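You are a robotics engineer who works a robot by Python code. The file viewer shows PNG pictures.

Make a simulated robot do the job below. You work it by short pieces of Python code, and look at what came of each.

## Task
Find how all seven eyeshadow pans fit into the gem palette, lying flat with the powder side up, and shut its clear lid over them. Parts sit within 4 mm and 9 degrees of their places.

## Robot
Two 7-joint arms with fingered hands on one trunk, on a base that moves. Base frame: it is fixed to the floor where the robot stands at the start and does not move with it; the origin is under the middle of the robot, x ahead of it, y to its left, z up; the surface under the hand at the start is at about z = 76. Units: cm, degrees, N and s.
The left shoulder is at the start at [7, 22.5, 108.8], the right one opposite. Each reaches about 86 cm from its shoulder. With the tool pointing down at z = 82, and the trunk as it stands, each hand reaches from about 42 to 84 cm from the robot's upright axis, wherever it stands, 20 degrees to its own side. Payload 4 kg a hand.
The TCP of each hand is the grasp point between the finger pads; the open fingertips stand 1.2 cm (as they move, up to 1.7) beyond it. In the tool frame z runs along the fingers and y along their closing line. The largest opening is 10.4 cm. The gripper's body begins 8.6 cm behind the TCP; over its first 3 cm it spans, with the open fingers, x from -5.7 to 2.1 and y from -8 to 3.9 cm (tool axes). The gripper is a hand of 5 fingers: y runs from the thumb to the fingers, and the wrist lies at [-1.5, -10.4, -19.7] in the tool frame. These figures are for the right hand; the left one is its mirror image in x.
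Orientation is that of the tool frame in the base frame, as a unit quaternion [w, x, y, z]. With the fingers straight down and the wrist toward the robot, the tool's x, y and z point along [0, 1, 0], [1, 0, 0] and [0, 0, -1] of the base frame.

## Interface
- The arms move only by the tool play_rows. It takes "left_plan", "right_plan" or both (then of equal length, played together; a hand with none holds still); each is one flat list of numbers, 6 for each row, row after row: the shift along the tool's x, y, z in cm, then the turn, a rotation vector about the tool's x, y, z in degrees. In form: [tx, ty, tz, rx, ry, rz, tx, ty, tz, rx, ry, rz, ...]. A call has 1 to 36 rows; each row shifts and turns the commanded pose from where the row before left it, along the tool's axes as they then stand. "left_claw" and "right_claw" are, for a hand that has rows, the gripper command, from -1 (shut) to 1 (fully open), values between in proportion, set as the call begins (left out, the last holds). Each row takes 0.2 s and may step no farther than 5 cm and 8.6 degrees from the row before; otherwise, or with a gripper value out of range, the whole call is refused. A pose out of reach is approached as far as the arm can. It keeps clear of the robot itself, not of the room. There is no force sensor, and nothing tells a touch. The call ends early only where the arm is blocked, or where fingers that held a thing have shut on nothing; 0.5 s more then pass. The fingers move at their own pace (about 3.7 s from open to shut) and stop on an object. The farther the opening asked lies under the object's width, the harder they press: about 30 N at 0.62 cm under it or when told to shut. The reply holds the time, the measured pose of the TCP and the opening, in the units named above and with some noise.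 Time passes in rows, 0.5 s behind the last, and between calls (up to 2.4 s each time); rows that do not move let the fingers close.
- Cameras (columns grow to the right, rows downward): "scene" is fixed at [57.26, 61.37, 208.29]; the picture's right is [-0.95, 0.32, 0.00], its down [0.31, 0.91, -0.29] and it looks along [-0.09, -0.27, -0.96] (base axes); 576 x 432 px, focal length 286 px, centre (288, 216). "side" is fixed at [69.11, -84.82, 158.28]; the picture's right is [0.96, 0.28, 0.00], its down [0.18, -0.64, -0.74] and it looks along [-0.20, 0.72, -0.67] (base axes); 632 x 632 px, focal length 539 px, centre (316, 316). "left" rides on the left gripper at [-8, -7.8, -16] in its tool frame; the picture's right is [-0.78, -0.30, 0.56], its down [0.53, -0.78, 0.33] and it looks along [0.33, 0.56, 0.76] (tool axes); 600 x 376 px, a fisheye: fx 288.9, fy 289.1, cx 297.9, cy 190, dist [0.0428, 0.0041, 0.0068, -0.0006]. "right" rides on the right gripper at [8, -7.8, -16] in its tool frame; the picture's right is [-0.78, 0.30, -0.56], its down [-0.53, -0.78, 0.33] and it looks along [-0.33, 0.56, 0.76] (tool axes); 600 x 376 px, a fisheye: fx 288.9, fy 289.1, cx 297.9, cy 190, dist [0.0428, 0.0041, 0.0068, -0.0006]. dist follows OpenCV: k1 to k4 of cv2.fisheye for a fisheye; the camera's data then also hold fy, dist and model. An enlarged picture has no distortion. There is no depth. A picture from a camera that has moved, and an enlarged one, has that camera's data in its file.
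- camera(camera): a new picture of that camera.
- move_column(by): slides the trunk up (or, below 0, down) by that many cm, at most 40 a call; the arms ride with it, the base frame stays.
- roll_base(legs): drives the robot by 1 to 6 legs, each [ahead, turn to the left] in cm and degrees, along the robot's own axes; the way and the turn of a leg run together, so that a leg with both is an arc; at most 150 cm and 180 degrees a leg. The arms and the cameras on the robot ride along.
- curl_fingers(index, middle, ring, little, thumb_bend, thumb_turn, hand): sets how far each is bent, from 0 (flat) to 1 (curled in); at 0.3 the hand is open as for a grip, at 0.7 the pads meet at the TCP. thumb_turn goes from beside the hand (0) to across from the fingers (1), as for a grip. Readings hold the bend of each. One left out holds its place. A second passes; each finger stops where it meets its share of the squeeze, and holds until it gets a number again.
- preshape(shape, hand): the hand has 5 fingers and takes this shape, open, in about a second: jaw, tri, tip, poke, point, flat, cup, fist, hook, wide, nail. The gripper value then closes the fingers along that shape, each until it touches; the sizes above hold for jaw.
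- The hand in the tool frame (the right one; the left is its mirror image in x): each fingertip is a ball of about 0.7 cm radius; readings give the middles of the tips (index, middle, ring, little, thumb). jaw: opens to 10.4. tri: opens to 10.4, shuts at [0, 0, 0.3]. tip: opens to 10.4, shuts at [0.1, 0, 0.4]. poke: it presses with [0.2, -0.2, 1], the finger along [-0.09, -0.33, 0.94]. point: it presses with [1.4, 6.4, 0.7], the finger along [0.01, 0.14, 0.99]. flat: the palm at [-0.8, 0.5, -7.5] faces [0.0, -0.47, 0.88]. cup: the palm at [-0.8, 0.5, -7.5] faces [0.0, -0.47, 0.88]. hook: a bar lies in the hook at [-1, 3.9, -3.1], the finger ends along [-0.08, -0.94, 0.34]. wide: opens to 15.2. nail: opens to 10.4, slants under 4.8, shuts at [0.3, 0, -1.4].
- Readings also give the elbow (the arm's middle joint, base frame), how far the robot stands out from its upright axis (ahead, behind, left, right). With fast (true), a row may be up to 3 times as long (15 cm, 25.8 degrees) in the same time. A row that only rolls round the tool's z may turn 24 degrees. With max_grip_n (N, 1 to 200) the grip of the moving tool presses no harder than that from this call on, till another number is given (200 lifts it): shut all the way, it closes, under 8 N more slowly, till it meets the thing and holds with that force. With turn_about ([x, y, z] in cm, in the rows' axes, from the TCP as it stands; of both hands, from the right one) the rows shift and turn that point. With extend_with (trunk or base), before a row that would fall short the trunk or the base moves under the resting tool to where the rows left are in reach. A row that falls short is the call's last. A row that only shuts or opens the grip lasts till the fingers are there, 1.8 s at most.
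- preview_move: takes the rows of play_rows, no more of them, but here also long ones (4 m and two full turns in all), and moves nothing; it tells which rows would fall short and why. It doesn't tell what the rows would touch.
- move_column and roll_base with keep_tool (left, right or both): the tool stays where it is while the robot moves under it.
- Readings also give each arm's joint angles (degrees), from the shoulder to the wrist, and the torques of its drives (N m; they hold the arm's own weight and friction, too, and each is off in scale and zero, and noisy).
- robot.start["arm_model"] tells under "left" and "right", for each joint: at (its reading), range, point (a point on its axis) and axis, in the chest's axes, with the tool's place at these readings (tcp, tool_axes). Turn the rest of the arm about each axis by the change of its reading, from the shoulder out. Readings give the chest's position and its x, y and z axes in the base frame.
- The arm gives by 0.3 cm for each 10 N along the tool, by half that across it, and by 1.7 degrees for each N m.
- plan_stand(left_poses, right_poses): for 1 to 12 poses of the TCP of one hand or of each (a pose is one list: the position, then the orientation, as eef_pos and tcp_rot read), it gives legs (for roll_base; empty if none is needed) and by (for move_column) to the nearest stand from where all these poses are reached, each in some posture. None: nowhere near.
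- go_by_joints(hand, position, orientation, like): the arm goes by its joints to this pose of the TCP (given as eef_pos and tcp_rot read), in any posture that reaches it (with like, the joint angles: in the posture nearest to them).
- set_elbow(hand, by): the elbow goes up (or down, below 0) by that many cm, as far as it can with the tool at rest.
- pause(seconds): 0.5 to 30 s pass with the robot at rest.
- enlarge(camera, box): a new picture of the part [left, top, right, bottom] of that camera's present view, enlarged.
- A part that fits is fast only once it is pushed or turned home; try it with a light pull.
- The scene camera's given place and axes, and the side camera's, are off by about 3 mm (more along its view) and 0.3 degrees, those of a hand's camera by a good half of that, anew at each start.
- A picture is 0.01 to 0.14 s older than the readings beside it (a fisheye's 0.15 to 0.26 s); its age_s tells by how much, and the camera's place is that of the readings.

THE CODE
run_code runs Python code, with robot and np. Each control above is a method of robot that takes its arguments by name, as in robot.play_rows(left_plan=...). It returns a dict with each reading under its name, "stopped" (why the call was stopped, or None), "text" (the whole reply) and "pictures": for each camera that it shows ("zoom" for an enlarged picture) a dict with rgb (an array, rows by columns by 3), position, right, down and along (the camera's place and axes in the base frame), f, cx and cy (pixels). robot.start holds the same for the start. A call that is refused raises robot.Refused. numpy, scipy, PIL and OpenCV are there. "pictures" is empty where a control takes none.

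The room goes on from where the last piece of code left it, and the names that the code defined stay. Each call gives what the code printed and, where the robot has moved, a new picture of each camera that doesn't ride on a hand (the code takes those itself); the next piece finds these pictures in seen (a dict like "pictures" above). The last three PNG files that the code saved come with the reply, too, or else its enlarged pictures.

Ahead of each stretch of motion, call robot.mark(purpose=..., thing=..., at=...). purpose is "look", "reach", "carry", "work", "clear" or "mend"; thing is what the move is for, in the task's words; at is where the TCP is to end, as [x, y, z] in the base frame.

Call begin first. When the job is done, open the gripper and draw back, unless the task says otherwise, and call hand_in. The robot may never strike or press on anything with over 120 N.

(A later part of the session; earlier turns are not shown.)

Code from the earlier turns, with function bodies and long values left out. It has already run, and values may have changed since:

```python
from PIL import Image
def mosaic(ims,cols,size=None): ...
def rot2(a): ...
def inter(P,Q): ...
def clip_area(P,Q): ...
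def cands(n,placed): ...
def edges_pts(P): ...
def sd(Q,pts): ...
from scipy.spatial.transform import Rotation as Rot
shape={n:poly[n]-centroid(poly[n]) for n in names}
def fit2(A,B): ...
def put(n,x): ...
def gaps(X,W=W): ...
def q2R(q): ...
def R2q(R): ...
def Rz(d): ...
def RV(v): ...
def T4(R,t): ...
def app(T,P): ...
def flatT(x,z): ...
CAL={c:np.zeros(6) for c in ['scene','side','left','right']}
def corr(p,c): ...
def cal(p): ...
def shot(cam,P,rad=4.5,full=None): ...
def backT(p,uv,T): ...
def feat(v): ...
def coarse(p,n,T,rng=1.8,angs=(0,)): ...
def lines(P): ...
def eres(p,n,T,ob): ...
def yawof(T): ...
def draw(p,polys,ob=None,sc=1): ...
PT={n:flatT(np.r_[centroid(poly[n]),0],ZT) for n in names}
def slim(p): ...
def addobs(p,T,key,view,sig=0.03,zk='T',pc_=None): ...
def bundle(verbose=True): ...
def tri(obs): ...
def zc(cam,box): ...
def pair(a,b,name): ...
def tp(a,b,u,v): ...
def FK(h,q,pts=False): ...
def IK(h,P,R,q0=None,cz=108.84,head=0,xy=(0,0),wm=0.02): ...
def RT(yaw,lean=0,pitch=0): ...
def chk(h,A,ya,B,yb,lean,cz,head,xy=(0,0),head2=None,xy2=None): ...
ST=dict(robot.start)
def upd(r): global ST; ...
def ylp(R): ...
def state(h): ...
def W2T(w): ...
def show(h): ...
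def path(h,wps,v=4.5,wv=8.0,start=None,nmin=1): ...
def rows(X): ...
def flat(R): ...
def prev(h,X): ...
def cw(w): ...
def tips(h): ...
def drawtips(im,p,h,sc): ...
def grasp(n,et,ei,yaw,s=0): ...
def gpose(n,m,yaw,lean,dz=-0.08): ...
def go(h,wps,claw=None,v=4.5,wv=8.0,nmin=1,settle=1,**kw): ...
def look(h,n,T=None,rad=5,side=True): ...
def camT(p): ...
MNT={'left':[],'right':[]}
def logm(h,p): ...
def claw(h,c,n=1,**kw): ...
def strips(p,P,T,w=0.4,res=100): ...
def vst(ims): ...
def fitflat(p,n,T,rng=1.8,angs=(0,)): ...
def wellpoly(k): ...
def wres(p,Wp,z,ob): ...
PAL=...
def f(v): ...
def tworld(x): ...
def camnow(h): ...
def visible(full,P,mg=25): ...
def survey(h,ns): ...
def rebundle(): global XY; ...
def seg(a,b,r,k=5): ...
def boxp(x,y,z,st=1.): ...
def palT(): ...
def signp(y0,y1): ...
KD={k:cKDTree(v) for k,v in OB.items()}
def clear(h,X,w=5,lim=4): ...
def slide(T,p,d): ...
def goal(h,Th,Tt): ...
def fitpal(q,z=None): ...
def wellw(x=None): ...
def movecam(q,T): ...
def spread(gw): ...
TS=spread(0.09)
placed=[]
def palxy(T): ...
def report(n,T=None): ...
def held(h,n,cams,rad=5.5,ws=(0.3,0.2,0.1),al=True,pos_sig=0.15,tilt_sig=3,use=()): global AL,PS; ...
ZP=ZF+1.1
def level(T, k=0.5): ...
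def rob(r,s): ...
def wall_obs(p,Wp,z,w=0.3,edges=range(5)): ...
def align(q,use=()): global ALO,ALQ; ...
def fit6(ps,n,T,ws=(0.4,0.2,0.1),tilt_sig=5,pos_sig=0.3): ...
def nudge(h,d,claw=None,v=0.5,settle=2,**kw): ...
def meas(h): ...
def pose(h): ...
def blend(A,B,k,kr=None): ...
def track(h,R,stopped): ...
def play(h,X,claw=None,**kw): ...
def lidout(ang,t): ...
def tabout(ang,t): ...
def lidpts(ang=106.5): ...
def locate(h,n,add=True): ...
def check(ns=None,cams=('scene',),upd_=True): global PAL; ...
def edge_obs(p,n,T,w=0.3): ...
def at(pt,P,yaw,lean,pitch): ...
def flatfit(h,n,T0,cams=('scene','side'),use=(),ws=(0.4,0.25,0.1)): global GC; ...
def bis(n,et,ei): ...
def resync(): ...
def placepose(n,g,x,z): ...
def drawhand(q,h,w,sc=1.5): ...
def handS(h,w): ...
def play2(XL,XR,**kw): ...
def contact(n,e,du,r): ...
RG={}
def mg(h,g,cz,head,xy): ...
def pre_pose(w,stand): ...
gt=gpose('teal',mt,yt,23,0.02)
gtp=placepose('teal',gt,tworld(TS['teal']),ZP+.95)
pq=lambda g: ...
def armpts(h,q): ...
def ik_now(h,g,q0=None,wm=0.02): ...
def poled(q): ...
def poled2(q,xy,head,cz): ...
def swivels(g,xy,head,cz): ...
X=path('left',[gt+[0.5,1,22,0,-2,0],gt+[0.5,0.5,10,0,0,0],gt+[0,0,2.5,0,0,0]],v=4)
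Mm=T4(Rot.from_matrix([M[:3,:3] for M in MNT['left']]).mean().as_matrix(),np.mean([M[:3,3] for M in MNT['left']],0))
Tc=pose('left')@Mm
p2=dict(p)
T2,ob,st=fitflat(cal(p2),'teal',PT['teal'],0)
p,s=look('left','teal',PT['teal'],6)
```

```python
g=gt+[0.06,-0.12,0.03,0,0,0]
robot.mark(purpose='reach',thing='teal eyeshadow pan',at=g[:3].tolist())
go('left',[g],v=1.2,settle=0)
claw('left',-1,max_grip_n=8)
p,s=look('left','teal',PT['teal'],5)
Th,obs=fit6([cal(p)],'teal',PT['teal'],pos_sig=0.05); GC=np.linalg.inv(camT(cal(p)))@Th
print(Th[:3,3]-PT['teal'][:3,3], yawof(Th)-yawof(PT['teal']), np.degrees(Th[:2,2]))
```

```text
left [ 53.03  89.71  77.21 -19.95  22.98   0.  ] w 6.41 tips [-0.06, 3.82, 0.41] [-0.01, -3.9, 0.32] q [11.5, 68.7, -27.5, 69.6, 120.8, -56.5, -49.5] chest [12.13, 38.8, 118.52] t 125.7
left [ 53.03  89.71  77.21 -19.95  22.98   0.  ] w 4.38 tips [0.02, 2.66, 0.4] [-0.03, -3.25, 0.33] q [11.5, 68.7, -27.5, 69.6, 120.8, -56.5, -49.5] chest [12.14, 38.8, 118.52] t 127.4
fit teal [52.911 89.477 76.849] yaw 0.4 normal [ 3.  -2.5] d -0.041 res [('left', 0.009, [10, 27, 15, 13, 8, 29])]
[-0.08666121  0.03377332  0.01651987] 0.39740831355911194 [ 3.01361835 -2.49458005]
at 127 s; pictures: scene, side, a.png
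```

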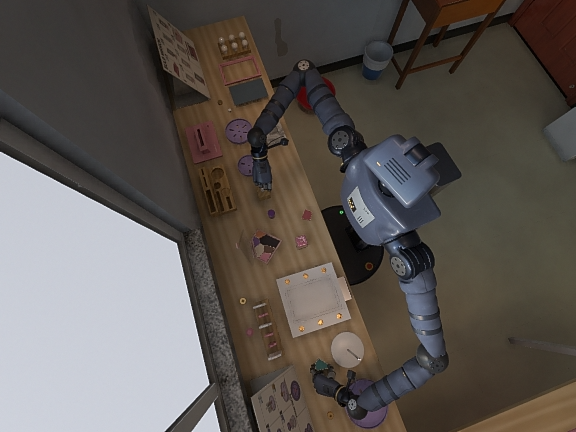

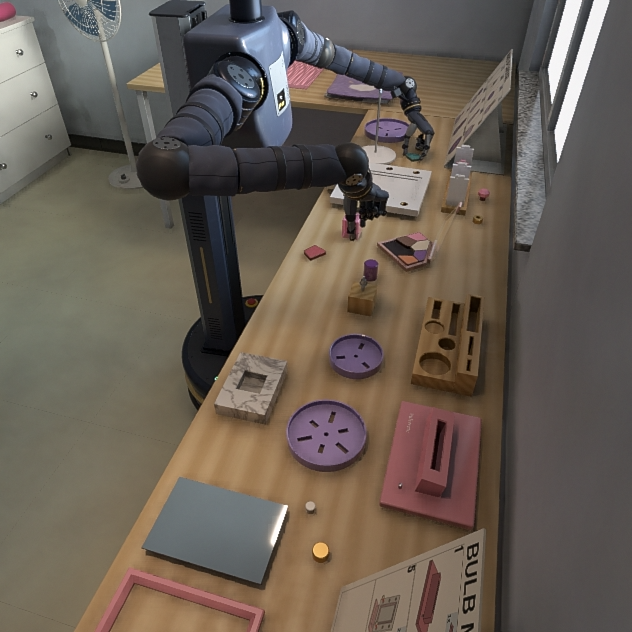

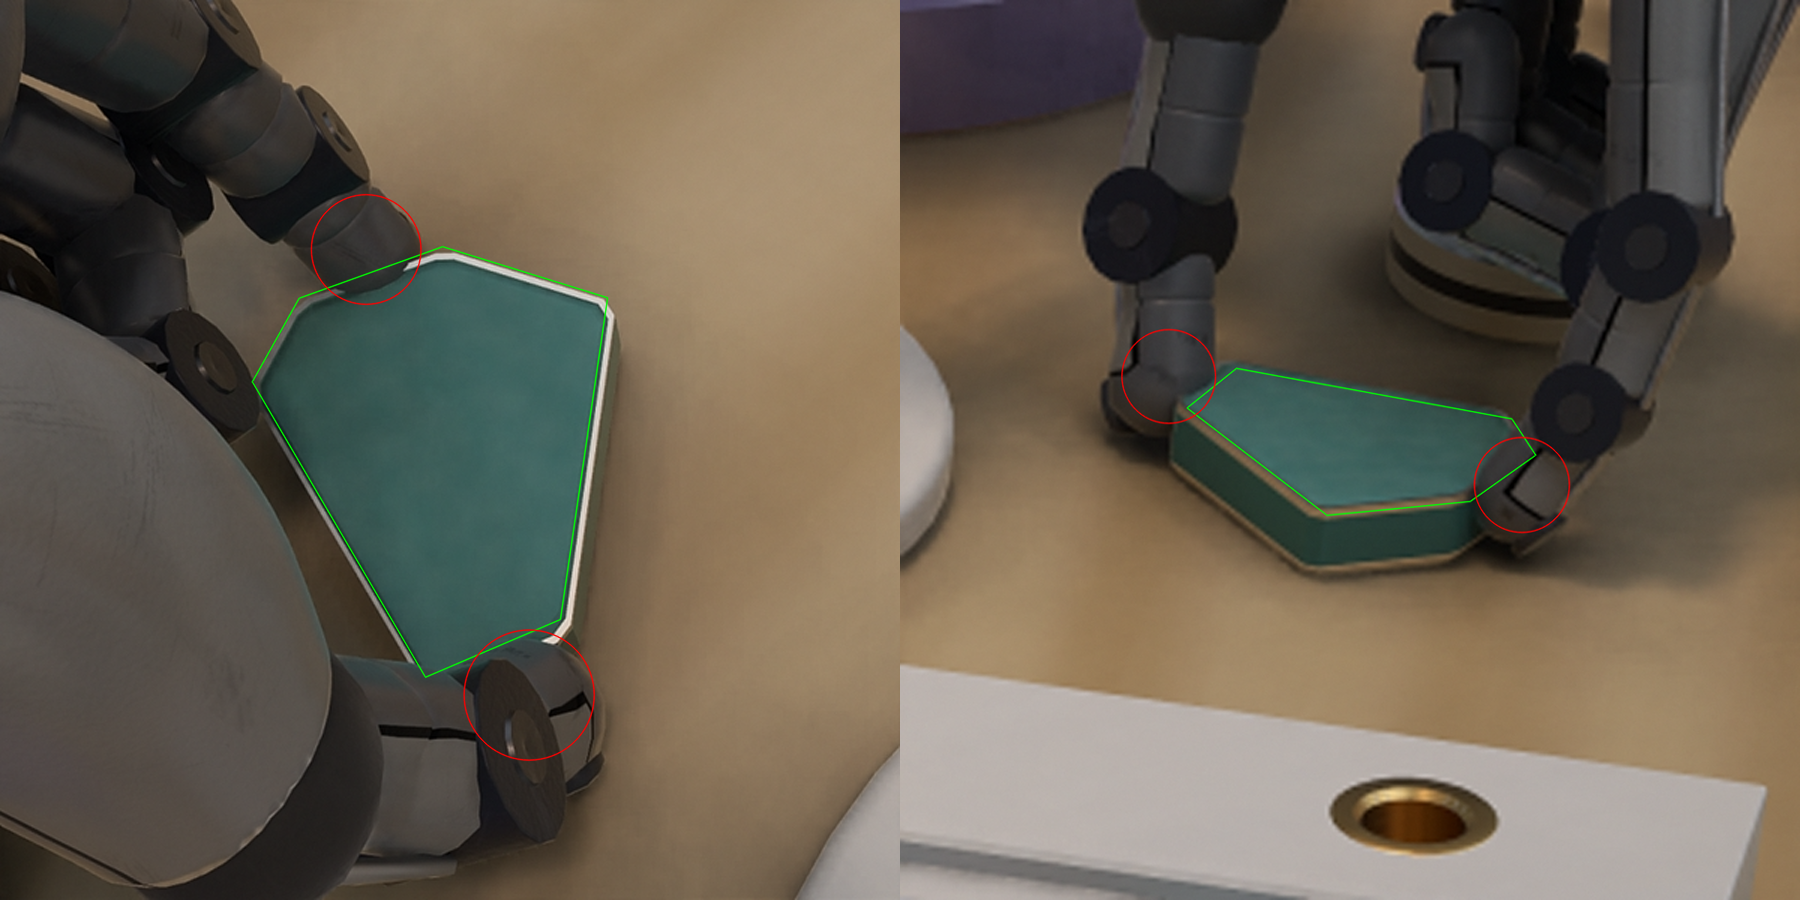

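```python
print(RG[(2,0)])
print({k:(round(float(KD[k].data[:,0].min()),1),round(float(KD[k].data[:,0].max()),1),round(float(KD[k].data[:,1].min()),1),round(float(KD[k].data[:,1].max()),1),round(float(KD[k].data[:,2].max()),1)) for k in KD})
```

```text
(array([ 36.10722602,  26.7430548 ,  77.23262052, 144.41456509,   0.        ,   0.        ]), array([55.83890684, 34.26738373, 79.10566228, 48.61791007, -0.        ,  0.        ]))
{'lid': (65.6, 70.6, 25.1, 42.6, 92.4), 'cyl': (50.6, 53.8, 19.6, 22.8, 80.4), 'bottle': (41.0, 45.8, 36.0, 41.0, 82.9), 'wood': (49.7, 55.5, 6.9, 12.7, 84.6), 'org': (66.9, 79.2, -10.0, 13.1, 82.4), 'sill': (83.0, 85.0, 21.5, 90.0, 91.5), 'wall': (85.5, 86.0, -60.0, 21.5, 125.0), 'pole': (39.7, 40.5, 87.2, 88.0, 98.2), 'sign1': (63.6, 80.0, 85.7, 125.0, 102.3), 'sign2': (63.8, 80.2, -92.0, -53.0, 102.3), 'plates': (66.0, 72.0, 56.0, 80.0, 87.1), 'frame': (35.0, 60.5, 48.0, 76.0, 79.1), 'gold': (58.0, 60.4, -49.9, -47.5, 77.7), 'stand': (70.0, 77.0, -36.0, -20.0, 84.0)}
at 127 s; pictures: none, as the robot has not moved
```

```python
Tl=level(Th,0.0)
gp=goal('left',Tl,flatT(tworld(TS['teal']),ZP+3.2)); print(gp)
s0=state('left')
W=[s0+[0.2,0,2.5,0,0,0],[55.5,86,89,-17,23,0],[56.5,70,94,0,23,0],[57,45,89,32,23,0],gp+[-0.2,1.0,1.8,0,0,0],gp]
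XL=path('left',W,v=4.3); print(len(XL)); clear('left',XL,4.4,6)
q=np.array(ST['left_joint angles'])
for x in XL[::2]:
    q,e,m=ik_now('left',x,q); print(x.round(1),np.round(q),round(e,2),round(m),poled(q))
prev('left',XL)
def hh(xl,xr,wl=5,wr=5):
    A=handS('left',wl);B=handS('right',wr); P=app(W2T(np.r_[xl,np.zeros(6-len(xl))]),A[:,:3]);Q=app(W2T(np.r_[xr,np.zeros(6-len(xr))]),B[:,:3])
    d=np.linalg.norm(P[:,None]-Q[None],axis=2)-A[:,3][:,None]-B[:,3][None]; i,j=np.unravel_index(d.argmin(),d.shape); return round(d.min(),1),A[i].round(0),B[j].round(0)
for xr in [state('right'),[40,12,90,120,0,0],[38,14,88,144,0,0],[36,16,86,144,0,0]]:
    print(np.round(xr),hh(gtp,xr),hh(gp,xr), ik_now('right',np.array(xr,float),np.array(ST['right_joint angles'])))
```

```text
[58.96503576 32.09431101 81.32020746 42.68527132 22.98137484 -0.00034274]
20
clearance {'pole': (3.3, 0, [-8.0, -8.0, -17.0]), 'lid': (4.4, 19, [-0.0, 3.0, 0.0])}
[ 53.   89.7  77.2 -19.9  23.    0. ] [ 11.  68. -27.  69. 120. -57. -49.] 0.0 44 (np.float64(10.9), array([ 19.,  92., 106.]), array([ 46., 102.,  95.]))
[ 53.6  89.4  82.1 -19.7  23.    0. ] [ 11.  73. -24.  76. 120. -58. -43.] 0.0 44 (np.float64(11.9), array([ 18.,  93., 109.]), array([ 47., 101., 100.]))
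[ 55.5  85.8  89.2 -16.8  23.    0. ] [ 13.  79. -22.  88. 117. -54. -27.] 0.0 47 (np.float64(13.2), array([ 18.,  94., 112.]), array([ 48.,  97., 107.]))
[56.2 78.4 92.7 -9.3 23.   0. ] [ 14.  85. -25. 107. 104. -43.   2.] 0.0 37 (np.float64(13.1), array([ 17.,  95., 115.]), array([ 47.,  89., 110.]))
[56.5 70.2 94.  -0.2 23.   0. ] [ 26.  80. -34. 122.  73. -45.  42.] 0.0 22 (np.float64(14.3), array([ 19.,  94., 113.]), array([ 46.,  79., 112.]))
[56.7 62.  93.3 10.2 23.   0. ] [ 35.  66. -45. 132.  45. -63.  74.] 0.0 12 (np.float64(13.5), array([ 24.,  92., 107.]), array([ 45.,  69., 111.]))
[56.8 53.9 91.5 21.3 23.   0. ] [ 41.  47. -58. 135.  25. -85.  95.] 0.0 9 (np.float64(8.6), array([ 32.,  86., 102.]), array([ 44.,  59., 109.]))
[57.  45.9 89.3 31.  23.   0. ] [  47.   29.  -72.  128.   13. -101.  111.] 0.0 14 (np.float64(9.6), array([38., 78., 99.]), array([ 43.,  48., 107.]))
[57.8 38.2 86.5 39.2 23.  -0. ] [  52.   12.  -82.  114.   10. -107.  125.] 0.0 8 (np.float64(18.2), array([42., 69., 98.]), array([ 44.,  39., 104.]))
[58.8 32.7 82.6 42.7 23.  -0. ] [  51.    2.  -87.   99.    9. -105.  131.] 0.0 10 (np.float64(24.1), array([43., 63., 98.]), array([ 45.,  32., 100.]))
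every row is in reach
left fingertips at the last pose, as now bent (base frame): [[61.1, 33.8, 81.1], [56.7, 34.0, 86.0], [55.3, 35.1, 86.1], [54.4, 35.9, 86.3], [56.7, 29.8, 81.2]]
[50. 13. 95. 80.  0.  0.] (np.float64(5.8), array([ -8.,  -8., -17.,   2.]), array([ 0.,  4., -3.,  1.])) (np.float64(6.1), array([ -8.,  -8., -17.,   2.]), array([ 0.,  4., -3.,  1.])) (array([ 52.51894134,  91.79814999, -60.91223242, 126.18578847, 113.38156637, -56.13093576, -50.04483039]), np.float64(7.051598714924129e-06), np.float64(17.81421153391446))
[ 40  12  90 120   0   0] (np.float64(10.2), array([  2., -10., -20.,   4.]), array([-4.,  2., -9.,  2.])) (np.float64(10.2), array([  2., -10., -20.,   4.]), array([-4.,  2., -9.,  2.])) (array([ 45.43629552,  93.10986349, -66.03308807, 131.31951736, 116.68040891, -67.51820629, -88.22715416]), np.float64(1.1494844672976852e-05), np.float64(12.680482642714537))
[ 38  14  88 144   0   0] (np.float64(8.6), array([  2., -10., -20.,   4.]), array([-4.,  2., -9.,  2.])) (np.float64(8.9), array([  2., -10., -20.,   4.]), array([-4.,  2., -9.,  2.])) (array([ 46.8634252 ,  82.02294935, -68.49826372, 132.40621013, 108.99060256, -79.45225759, -95.5357237 ]), np.float64(1.3421892333484416e-05), np.float64(11.593789870502121))
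[ 36  16  86 144   0   0] (np.float64(7.9), array([  2., -10., -20.,   4.]), array([-4.,  2., -9.,  2.])) (np.float64(8.5), array([  2., -10., -20.,   4.]), array([ -4.,   0., -10.,   2.])) (array([ 42.85255679,  79.55281272, -69.80046607, 135.24770366, 103.39383269, -75.41858128, -91.49044978]), np.float64(7.514165892924963e-05), np.float64(8.75229633532166))
at 127 s; pictures: scene, side
```

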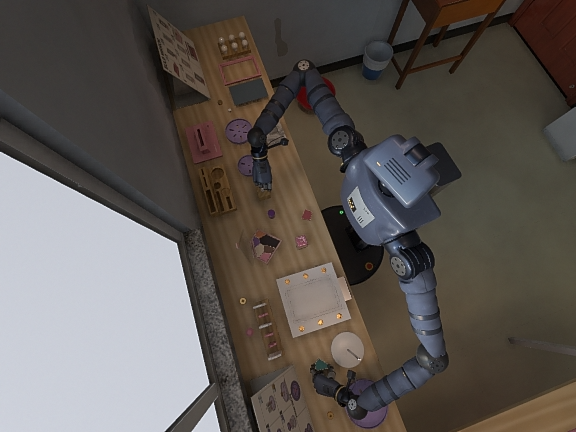

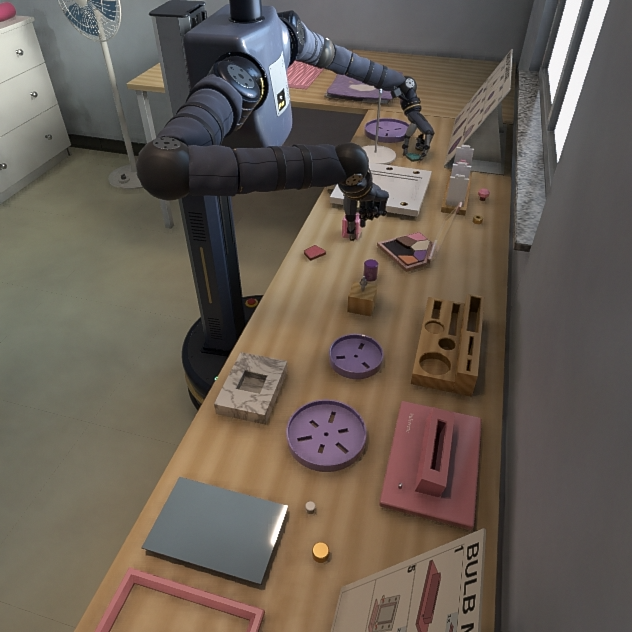

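```python
W=[s0+[0.2,0,2.5,0,0,0],[55.5,86,89,-18,23,0],[57,70,93.5,-8,23,0],[57.5,46,89,22,23,0],gp+[-0.3,1.5,2.0,-1,0,0],gp]
XL=path('left',W,v=4.3); print(len(XL)); clear('left',XL,4.4,6)
q=np.array(ST['left_joint angles']); md=[]
for x in XL:
    q,e,m=ik_now('left',x,q); md.append((float(poled(q)[0]),round(m)))
print(md)
r=prev('left',XL)
if 'every row is in reach' in r['text']:
    robot.mark(purpose='carry',thing='teal eyeshadow pan',at=gtp[:3].tolist())
    play('left',np.vstack([XL,XL[-1:]]))
    Th=held('left','teal',['scene','side'],use=['purple','orange','pink','brown']); report('teal',Th)
```

```text
20
clearance {'pole': (3.3, 0, [-8.0, -8.0, -17.0]), 'lid': (4.4, 19, [-0.0, 3.0, 0.0])}
[(10.9, 44), (11.2, 45), (11.8, 45), (12.6, 45), (13.1, 48), (12.9, 48), (12.8, 41), (13.2, 33), (13.8, 27), (14.0, 21), (13.6, 17), (12.3, 13), (9.9, 12), (7.0, 13), (7.5, 16), (11.8, 17), (17.0, 12), (21.6, 9), (23.9, 11), (24.7, 12)]
every row is in reach
left fingertips at the last pose, as now bent (base frame): [[61.1, 33.8, 81.1], [56.8, 34.0, 86.0], [55.3, 35.1, 86.1], [54.4, 35.9, 86.3], [56.7, 29.8, 81.2]]
left [59.08 32.09 81.38 42.68 23.08 -0.04] w 4.35 tips [0.02, 2.66, 0.4] [-0.03, -3.25, 0.33] q [33.5, -1.8, -71.9, 96.8, -11.5, -102.2, 113.5] chest [12.17, 38.76, 118.52] t 131.6
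align left [-0.002  0.401  0.148  0.013  0.005  0.037] 0.003 [8 0 0 0 5]
predicted [59.372 32.149 81.183] 63.3 [3.2 1.6]
fit teal [59.256 32.036 81.643] yaw 63.51 normal [5.7 3.5] d -0.011 res [('left', 0.01, [11, 27, 15, 13, 8, 29]), ('scene', 0.038, [8, 27, 15, 5]), ('side', 0.05, [2, 0, 13])]
teal off target [0.13 0.16] 0.5 gaps {'e0-W': [0.28, 0.29], 'e1-orange': [0.27, 0.28], 'e2-purple': [0.02, 0.04], 'e3-cream': [-0.07, -0.04], 'e4-brown': [-0.02, 0.02], 'e5-red?': [0.11, 0.14]}
at 132 s; pictures: scene, side, a.png
```

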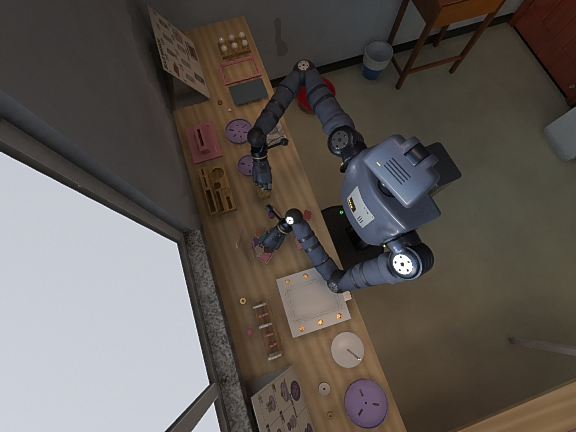

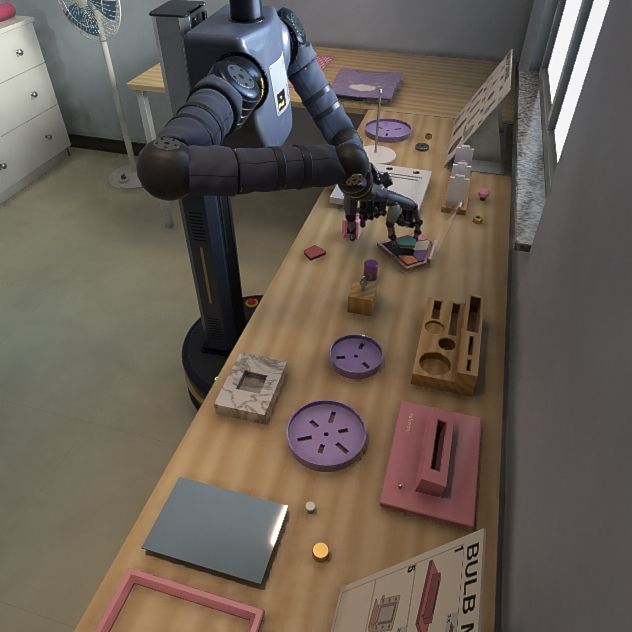

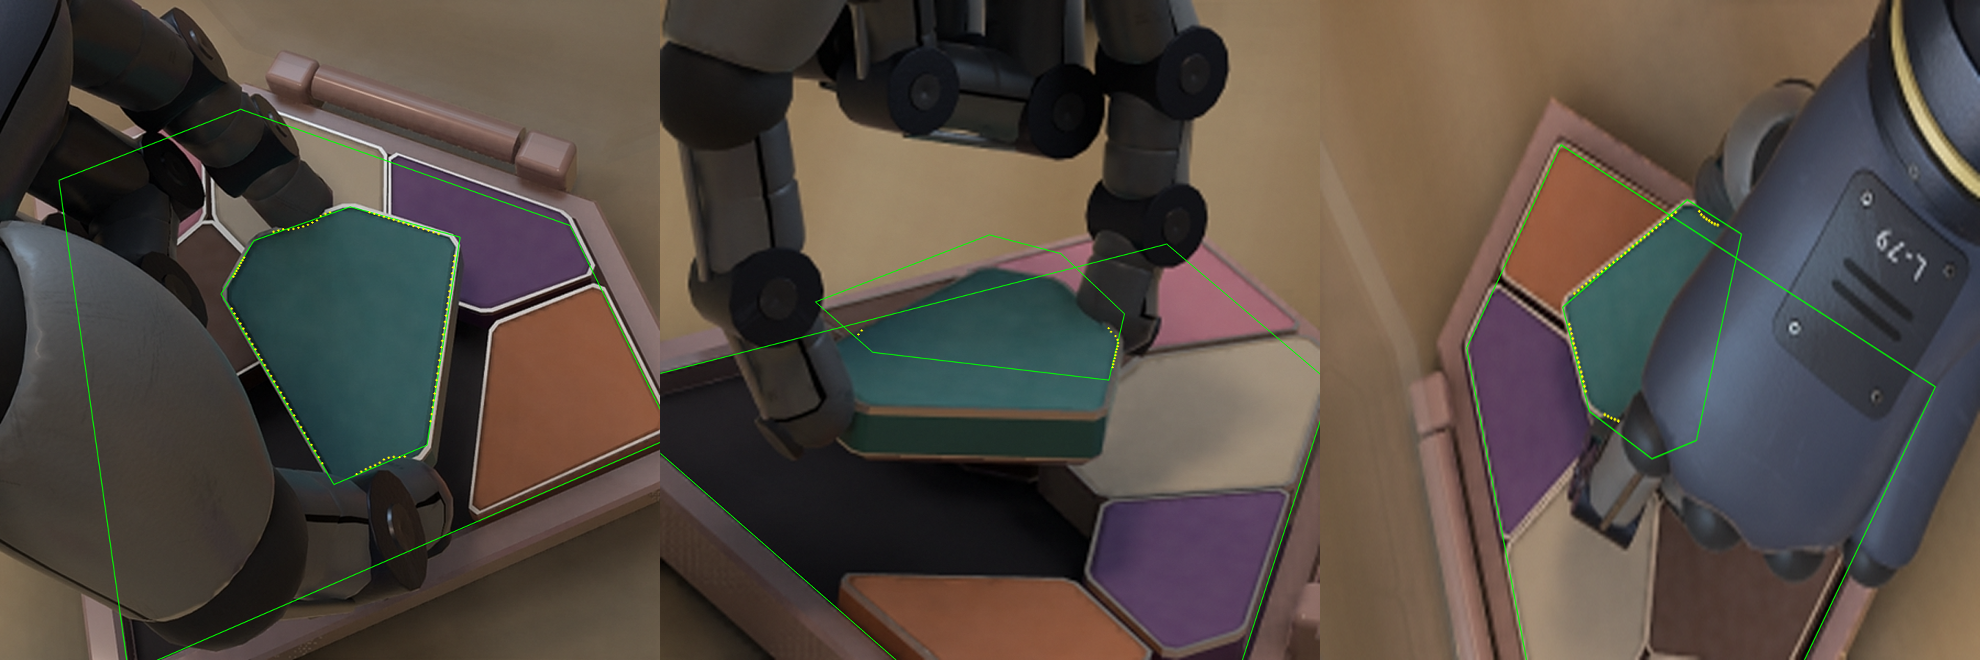

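```python
def trackcam(h):
    # camera frame in the tool frame, from the same reading
    r=robot.camera(camera=h); full=r['pictures'][h]
    return r,full
def held2(h,n,T0,cams=('scene','side'),use=(),ws=(0.3,0.15,0.1),pos_sig=0.06,tilt_sig=3,rad=5.5):
    global PS,AL
    # average the noisy place of the hand camera over several readings
    fs=[robot.camera(camera=h)['pictures'][h] for _ in range(8)]
    Ts=[camT(corr(f,CAL[h])) for f in fs]
    Tm=T4(Rot.from_matrix([T[:3,:3] for T in Ts]).mean().as_matrix(),np.mean([T[:3,3] for T in Ts],0))
    def fix(q): return movecam(q,Tm@np.linalg.inv(camT(q)))
    q=fix(cal(shot(h,np.r_[PAL[:2]-[4.5,0],77.3],9,fs[0])))
    AL=align(q,use); AL=align(movecam(q,AL),use)@AL
    PS={c:cal(shot(c,T0[:3,3],rad,fs[0] if c==h else None)) for c in (h,'side','scene')}; PS[h]=movecam(fix(PS[h]),AL)
    T,obs=fit6([PS[c] for c in [h]+list(cams)],n,T0,ws,pos_sig=pos_sig,tilt_sig=tilt_sig); ob=dict(zip([h]+list(cams),obs))
    Image.fromarray(mosaic([draw(PS[c],[app(T,shape[n]),wellw()]+[app(PT[k],shape[k]) for k in use],ob.get(c),1.5) for c in PS],3,(660,660))).save('a.png')
    return T
f=robot.camera(camera='left')['pictures']['left']; z=shot('left',Th[:3,3],5,f); print(camT(corr(f,CAL['left'])),camT(cal(z)))
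```

```text
[[ 0.41619286 -0.81361049  0.40610828 53.98044038]
 [-0.88600736 -0.26255337  0.3819948  25.884201  ]
 [-0.20411737 -0.51877454 -0.83014673 99.43994405]
 [ 0.          0.          0.          1.        ]] [[ 0.41619286 -0.81361049  0.40610828 53.98044038]
 [-0.88600736 -0.26255337  0.3819948  25.884201  ]
 [-0.20411737 -0.51877454 -0.83014673 99.43994405]
 [ 0.          0.          0.          1.        ]]
at 132 s; pictures: 510_zoom.png
```

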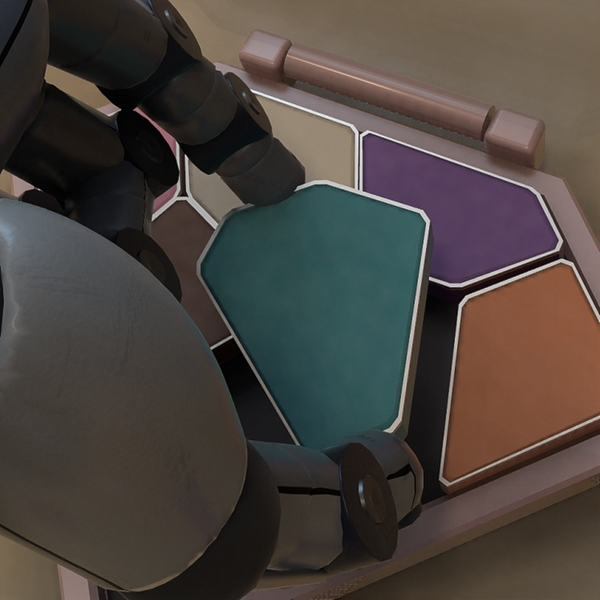

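```python
def held2(h,n,T0,cams=('scene','side'),use=(),ws=(0.3,0.15,0.1),pos_sig=0.06,tilt_sig=3,rad=5.5):
    global PS,AL
    full=robot.camera(camera=h)['pictures'][h]
    q=cal(shot(h,np.r_[PAL[:2]-[4.5,0],77.3],9,full))
    AL=align(q,use); AL=align(movecam(q,AL),use)@AL
    PS={c:cal(shot(c,T0[:3,3],rad,full if c==h else None)) for c in (h,'side','scene')}; PS[h]=movecam(PS[h],AL)
    T,obs=fit6([PS[c] for c in [h]+list(cams)],n,T0,ws,pos_sig=pos_sig,tilt_sig=tilt_sig); ob=dict(zip([h]+list(cams),obs))
    Image.fromarray(mosaic([draw(PS[c],[app(T,shape[n]),wellw()]+[app(PT[k],shape[k]) for k in use],ob.get(c),1.5) for c in PS],3,(660,660))).save('a.png')
    return T
T0=flatT(np.r_[59.3,32.0,np.radians(63.3)],80.95)
Th=held2('left','teal',T0,use=['purple','orange']); report('teal',Th)
```

```text
align left [ 0.001  0.402  0.138  0.006 -0.001  0.04 ] 0.003 [7 0 0 1 6]
align left [-0.009 -0.001  0.019  0.009  0.009  0.017] 0.003 [7 0 0 0 4]
fit teal [59.443 32.271 80.836] yaw 63.01 normal [ 0.9 -1. ] d -0.058 res [('left', 0.01, [11, 27, 15, 13, 8, 29]), ('scene', 0.213, [1]), ('side', 0.015, [9, 27, 0, 1, 0, 29])]
teal off target [0.3  0.41] 0.0 gaps {'e0-W': [0.58, 0.58], 'e1-orange': [0.47, 0.44], 'e2-purple': [-0.15, -0.16], 'e3-cream': [-0.36, -0.34], 'e4-brown': [-0.26, -0.23], 'e5-red?': [0.14, 0.14]}
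at 132 s; pictures: a.png
```

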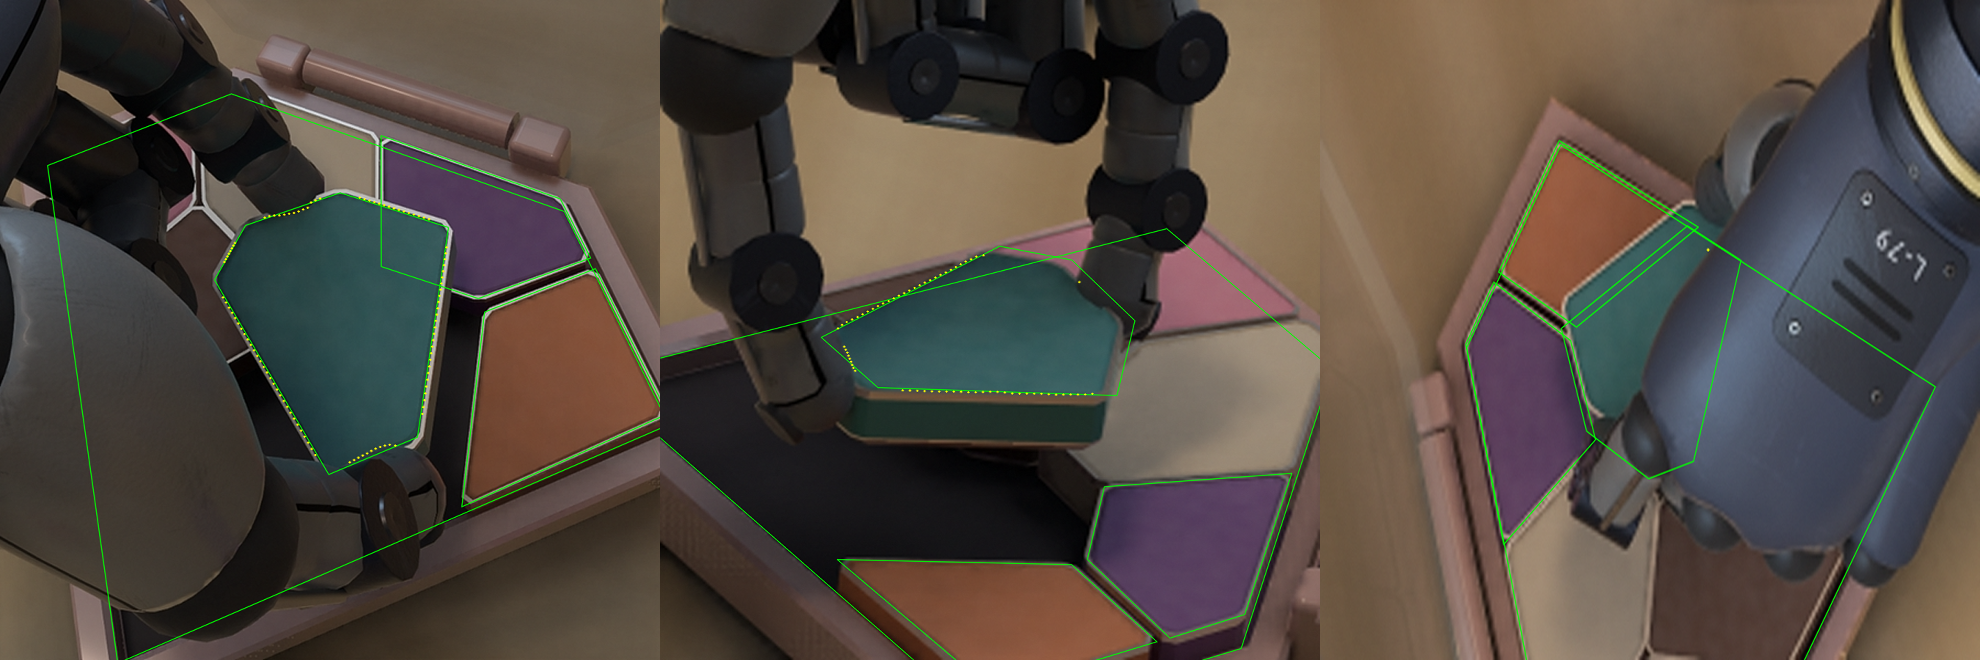

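```python
T0=flatT(np.r_[59.2,31.85,np.radians(63.3)],81.0)
T2,obs=fit6([PS['scene'],PS['side']],'teal',T0,(0.3,0.15,0.1),pos_sig=0.3,tilt_sig=3)
raw=movecam(PS['left'],np.linalg.inv(AL))
ims=[draw(PS['scene'],[app(T2,shape['teal'])],obs[0],1.5),draw(PS['side'],[app(T2,shape['teal'])],obs[1],1.5),draw(raw,[app(T2,shape['teal'])]+[app(PT[k],shape[k]) for k in placed],None,1.5),draw(PS['left'],[app(T2,shape['teal'])]+[app(PT[k],shape[k]) for k in placed],None,1.5)]
Image.fromarray(mosaic(ims,2,(900,900))).save('a.png'); report('teal',T2)
print({c:PS[c].get('age_s') for c in PS}); r=robot.camera(camera='left'); print(r['text'][:600])
print((camT(raw)@GC)[:3,3])
```

```text
fit teal [59.269 31.805 81.04 ] yaw 63.02 normal [ 0.3 -0.3] d -0.001 res [('scene', 0.012, [9, 27, 15, 6]), ('side', 0.01, [6, 27, 15, 13, 8, 28])]
teal off target [ 0.15 -0.07] 0.1 gaps {'e0-W': [0.13, 0.13], 'e1-orange': [0.06, 0.04], 'e2-purple': [0.03, 0.02], 'e3-cream': [0.07, 0.09], 'e4-brown': [0.22, 0.24], 'e5-red?': [0.27, 0.27]}
{'left': 0.234, 'side': 0.09, 'scene': 0.067}
taken
[59.37224532 31.74927102 81.03521535]
at 132 s; pictures: a.png
```

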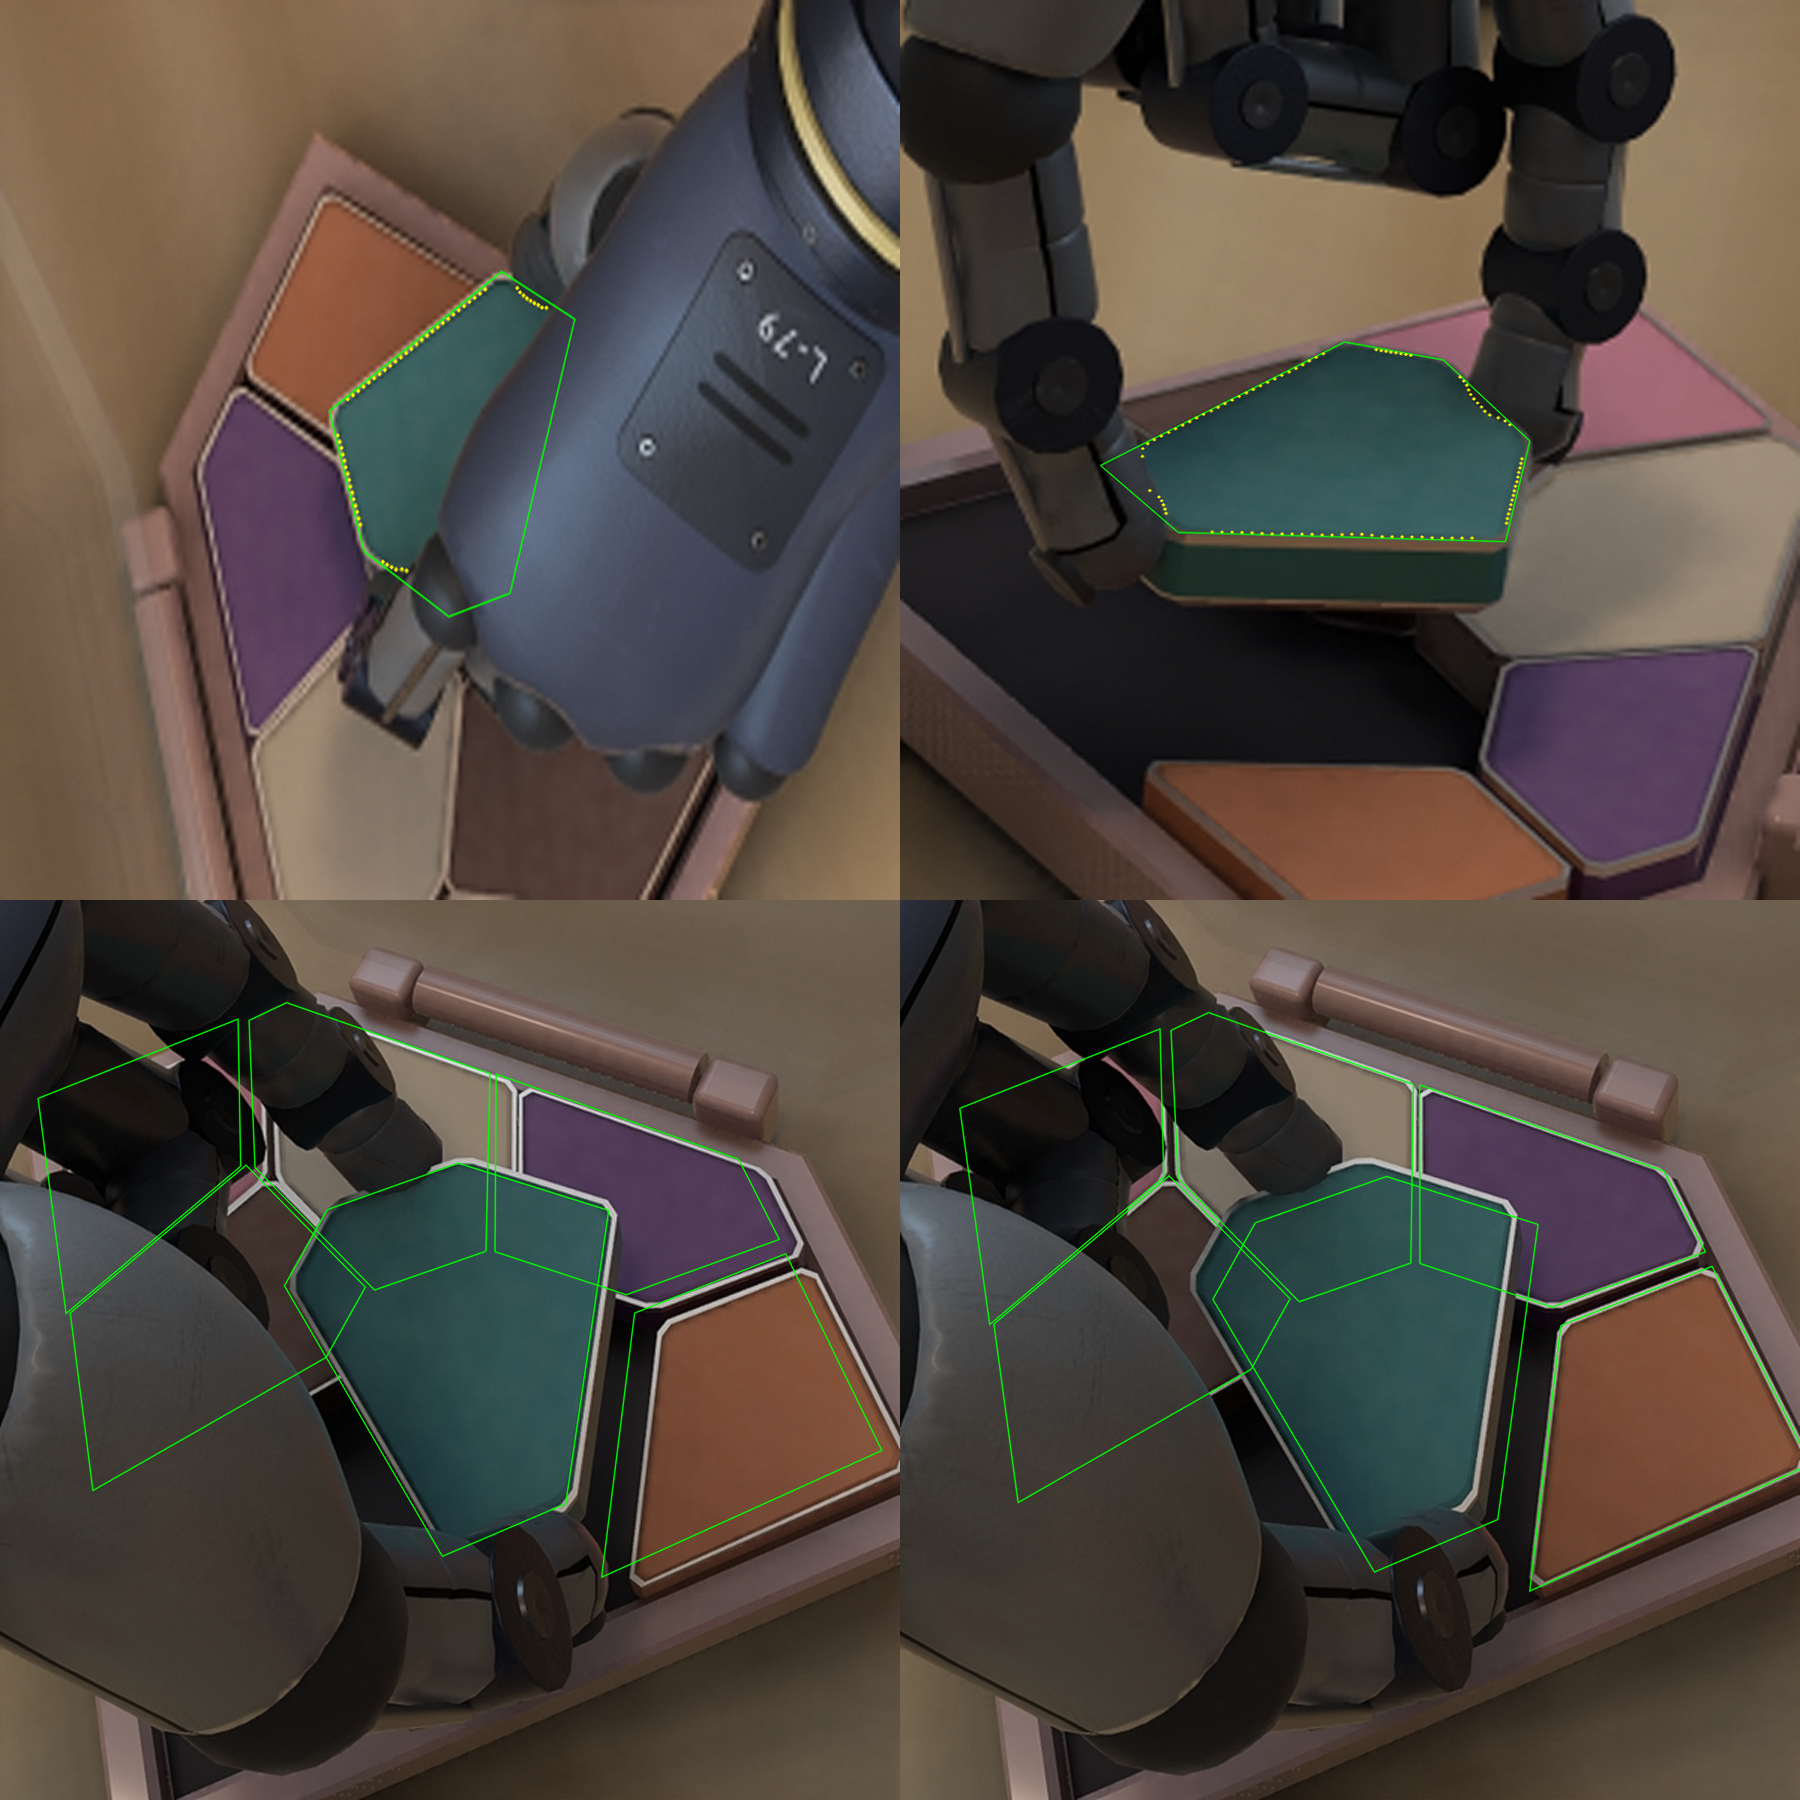

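```python
TT=TS['teal']+[0.07,-0.04,0]
report('teal',flatT(tworld(TT),ZP))
g=goal('left',level(T2,0.0),flatT(tworld(TT),79.2)); print(g-state('left'))
go('left',[g],v=0.9,settle=2)
T3=held2('left','teal',flatT(tworld(TT),79.2),use=['purple','orange']); report('teal',T3)
T2,obs=fit6([PS['scene'],PS['side']],'teal',flatT(tworld(TT),79.2),(0.3,0.15,0.1),pos_sig=0.3,tilt_sig=3); report('teal',T2)
```

```text
teal off target [ 0.07 -0.04] 0.0 gaps {'e0-W': [0.1, 0.09], 'e1-orange': [0.11, 0.08], 'e2-purple': [0.11, 0.1], 'e3-cream': [0.12, 0.13], 'e4-brown': [0.19, 0.22], 'e5-red?': [0.18, 0.18]}
[-0.08144536  0.03086575 -1.83952469 -0.05711967  0.00000515 -0.00000002]
left [58.98 32.1  79.54 42.62 23.08 -0.04] w 4.35 tips [0.02, 2.66, 0.4] [-0.03, -3.25, 0.33] q [32.2, -1.5, -72.2, 94.9, -12.0, -99.9, 114.1] chest [12.14, 38.76, 118.52] t 132.9
align left [ 0.015  0.02  -0.166  0.005  0.019  0.064] 0.005 [6 0 0 1 4]
align left [ 0.005  0.003 -0.016  0.007  0.013  0.023] 0.003 [6 0 0 1 4]
fit teal [59.158 31.887 79.232] yaw 62.89 normal [ 0.7 -0.3] d 0.0 res [('left', 0.009, [11, 27, 15, 13, 8, 29]), ('scene', 0.017, [8, 27, 15, 6]), ('side', 0.006, [6, 27, 15, 13, 8, 28])]
teal off target [0.04 0.01] -0.1 gaps {'e0-W': [0.11, 0.11], 'e1-orange': [0.17, 0.14], 'e2-purple': [0.14, 0.13], 'e3-cream': [0.11, 0.12], 'e4-brown': [0.15, 0.16], 'e5-red?': [0.13, 0.12]}
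fit teal [59.157 31.891 79.23 ] yaw 63.03 normal [ 0.8 -0.3] d 0.003 res [('scene', 0.011, [8, 27, 15, 6]), ('side', 0.007, [6, 27, 15, 13, 8, 28])]
teal off target [0.04 0.01] 0.1 gaps {'e0-W': [0.11, 0.11], 'e1-orange': [0.17, 0.15], 'e2-purple': [0.14, 0.13], 'e3-cream': [0.1, 0.12], 'e4-brown': [0.14, 0.16], 'e5-red?': [0.13, 0.13]}
at 133 s; pictures: scene, side, a.png
```

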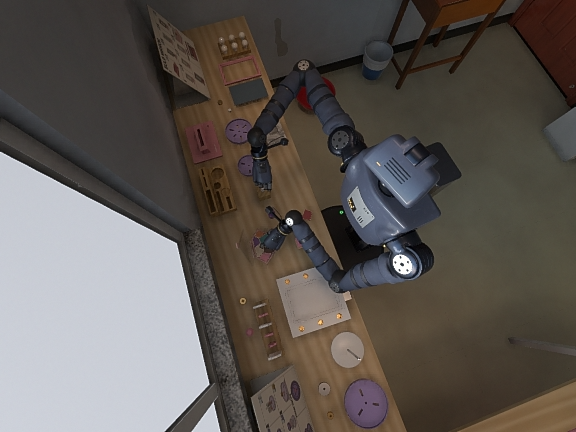

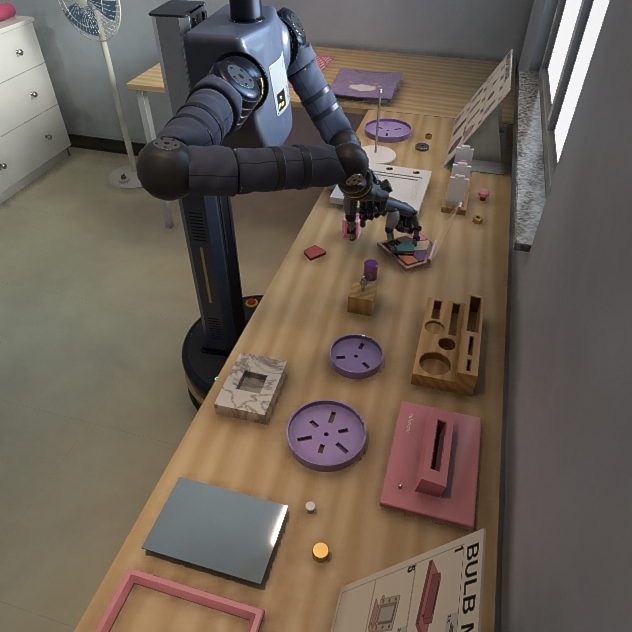

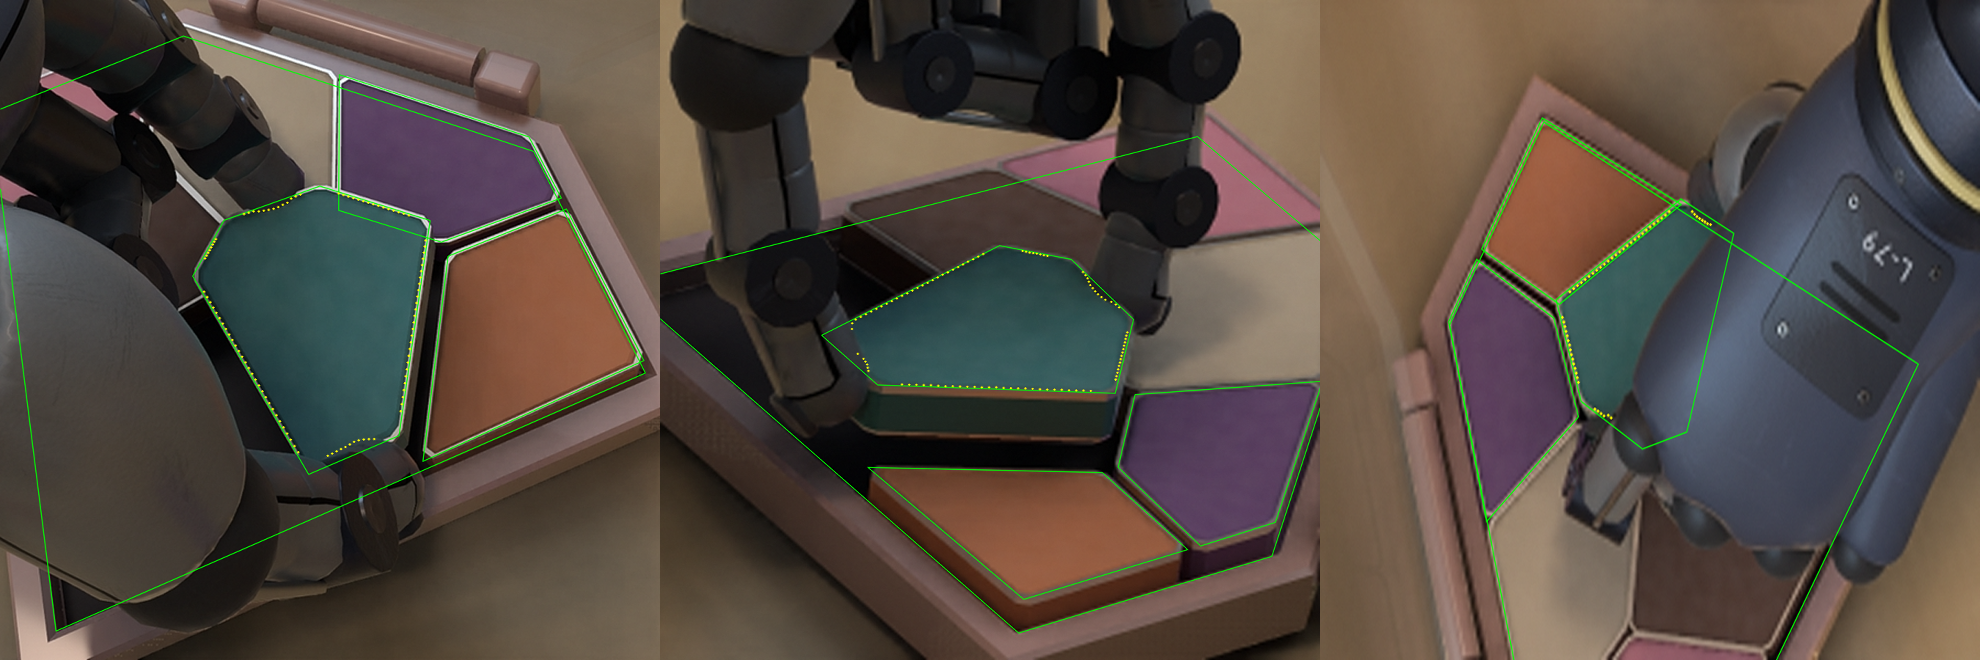

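```python
nudge('left',[0.02,-0.02,-0.57],v=0.4,settle=1)
robot.mark(purpose='clear',thing='teal eyeshadow pan',at=state('left')[:3].tolist())
claw('left',cw(5.3))
T3=held2('left','teal',flatT(tworld(TT),ZP),use=['purple','orange'],ws=(0.4,0.2,0.1),pos_sig=0.2); report('teal',T3)
```

```text
left [59.   32.08 78.97 42.62 23.08 -0.04] w 4.35 tips [0.02, 2.66, 0.4] [-0.03, -3.25, 0.33] q [31.9, -1.4, -72.4, 94.4, -12.4, -99.3, 114.4] chest [12.11, 38.77, 118.53] t 134.2
left [59.   32.08 78.97 42.62 23.08 -0.04] w 5.29 tips [0.0, 3.07, 0.44] [-0.01, -3.69, 0.25] q [31.9, -1.4, -72.4, 94.4, -12.4, -99.3, 114.4] chest [12.11, 38.76, 118.52] t 135.3
align left [ 0.034  0.063 -0.118  0.007  0.021  0.033] 0.004 [4 0 0 0 2]
align left [ 0.007  0.003 -0.017  0.009  0.01   0.014] 0.004 [4 0 0 0 2]
fit teal [59.113 31.991 77.761] yaw 60.66 normal [-0.   0.2] d -0.002 res [('left', 0.007, [11, 27, 15, 13, 8, 29]), ('scene', 0.022, [5, 27, 15, 4]), ('side', 0.007, [10, 27, 15, 13, 8, 28])]
teal off target [-0.01  0.11] -2.3 gaps {'e0-W': [0.21, 0.13], 'e1-orange': [0.37, 0.18], 'e2-purple': [0.24, 0.14], 'e3-cream': [0.1, 0.04], 'e4-brown': [0.08, 0.05], 'e5-red?': [0.11, -0.07]}
at 135 s; pictures: scene, side, a.png
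```

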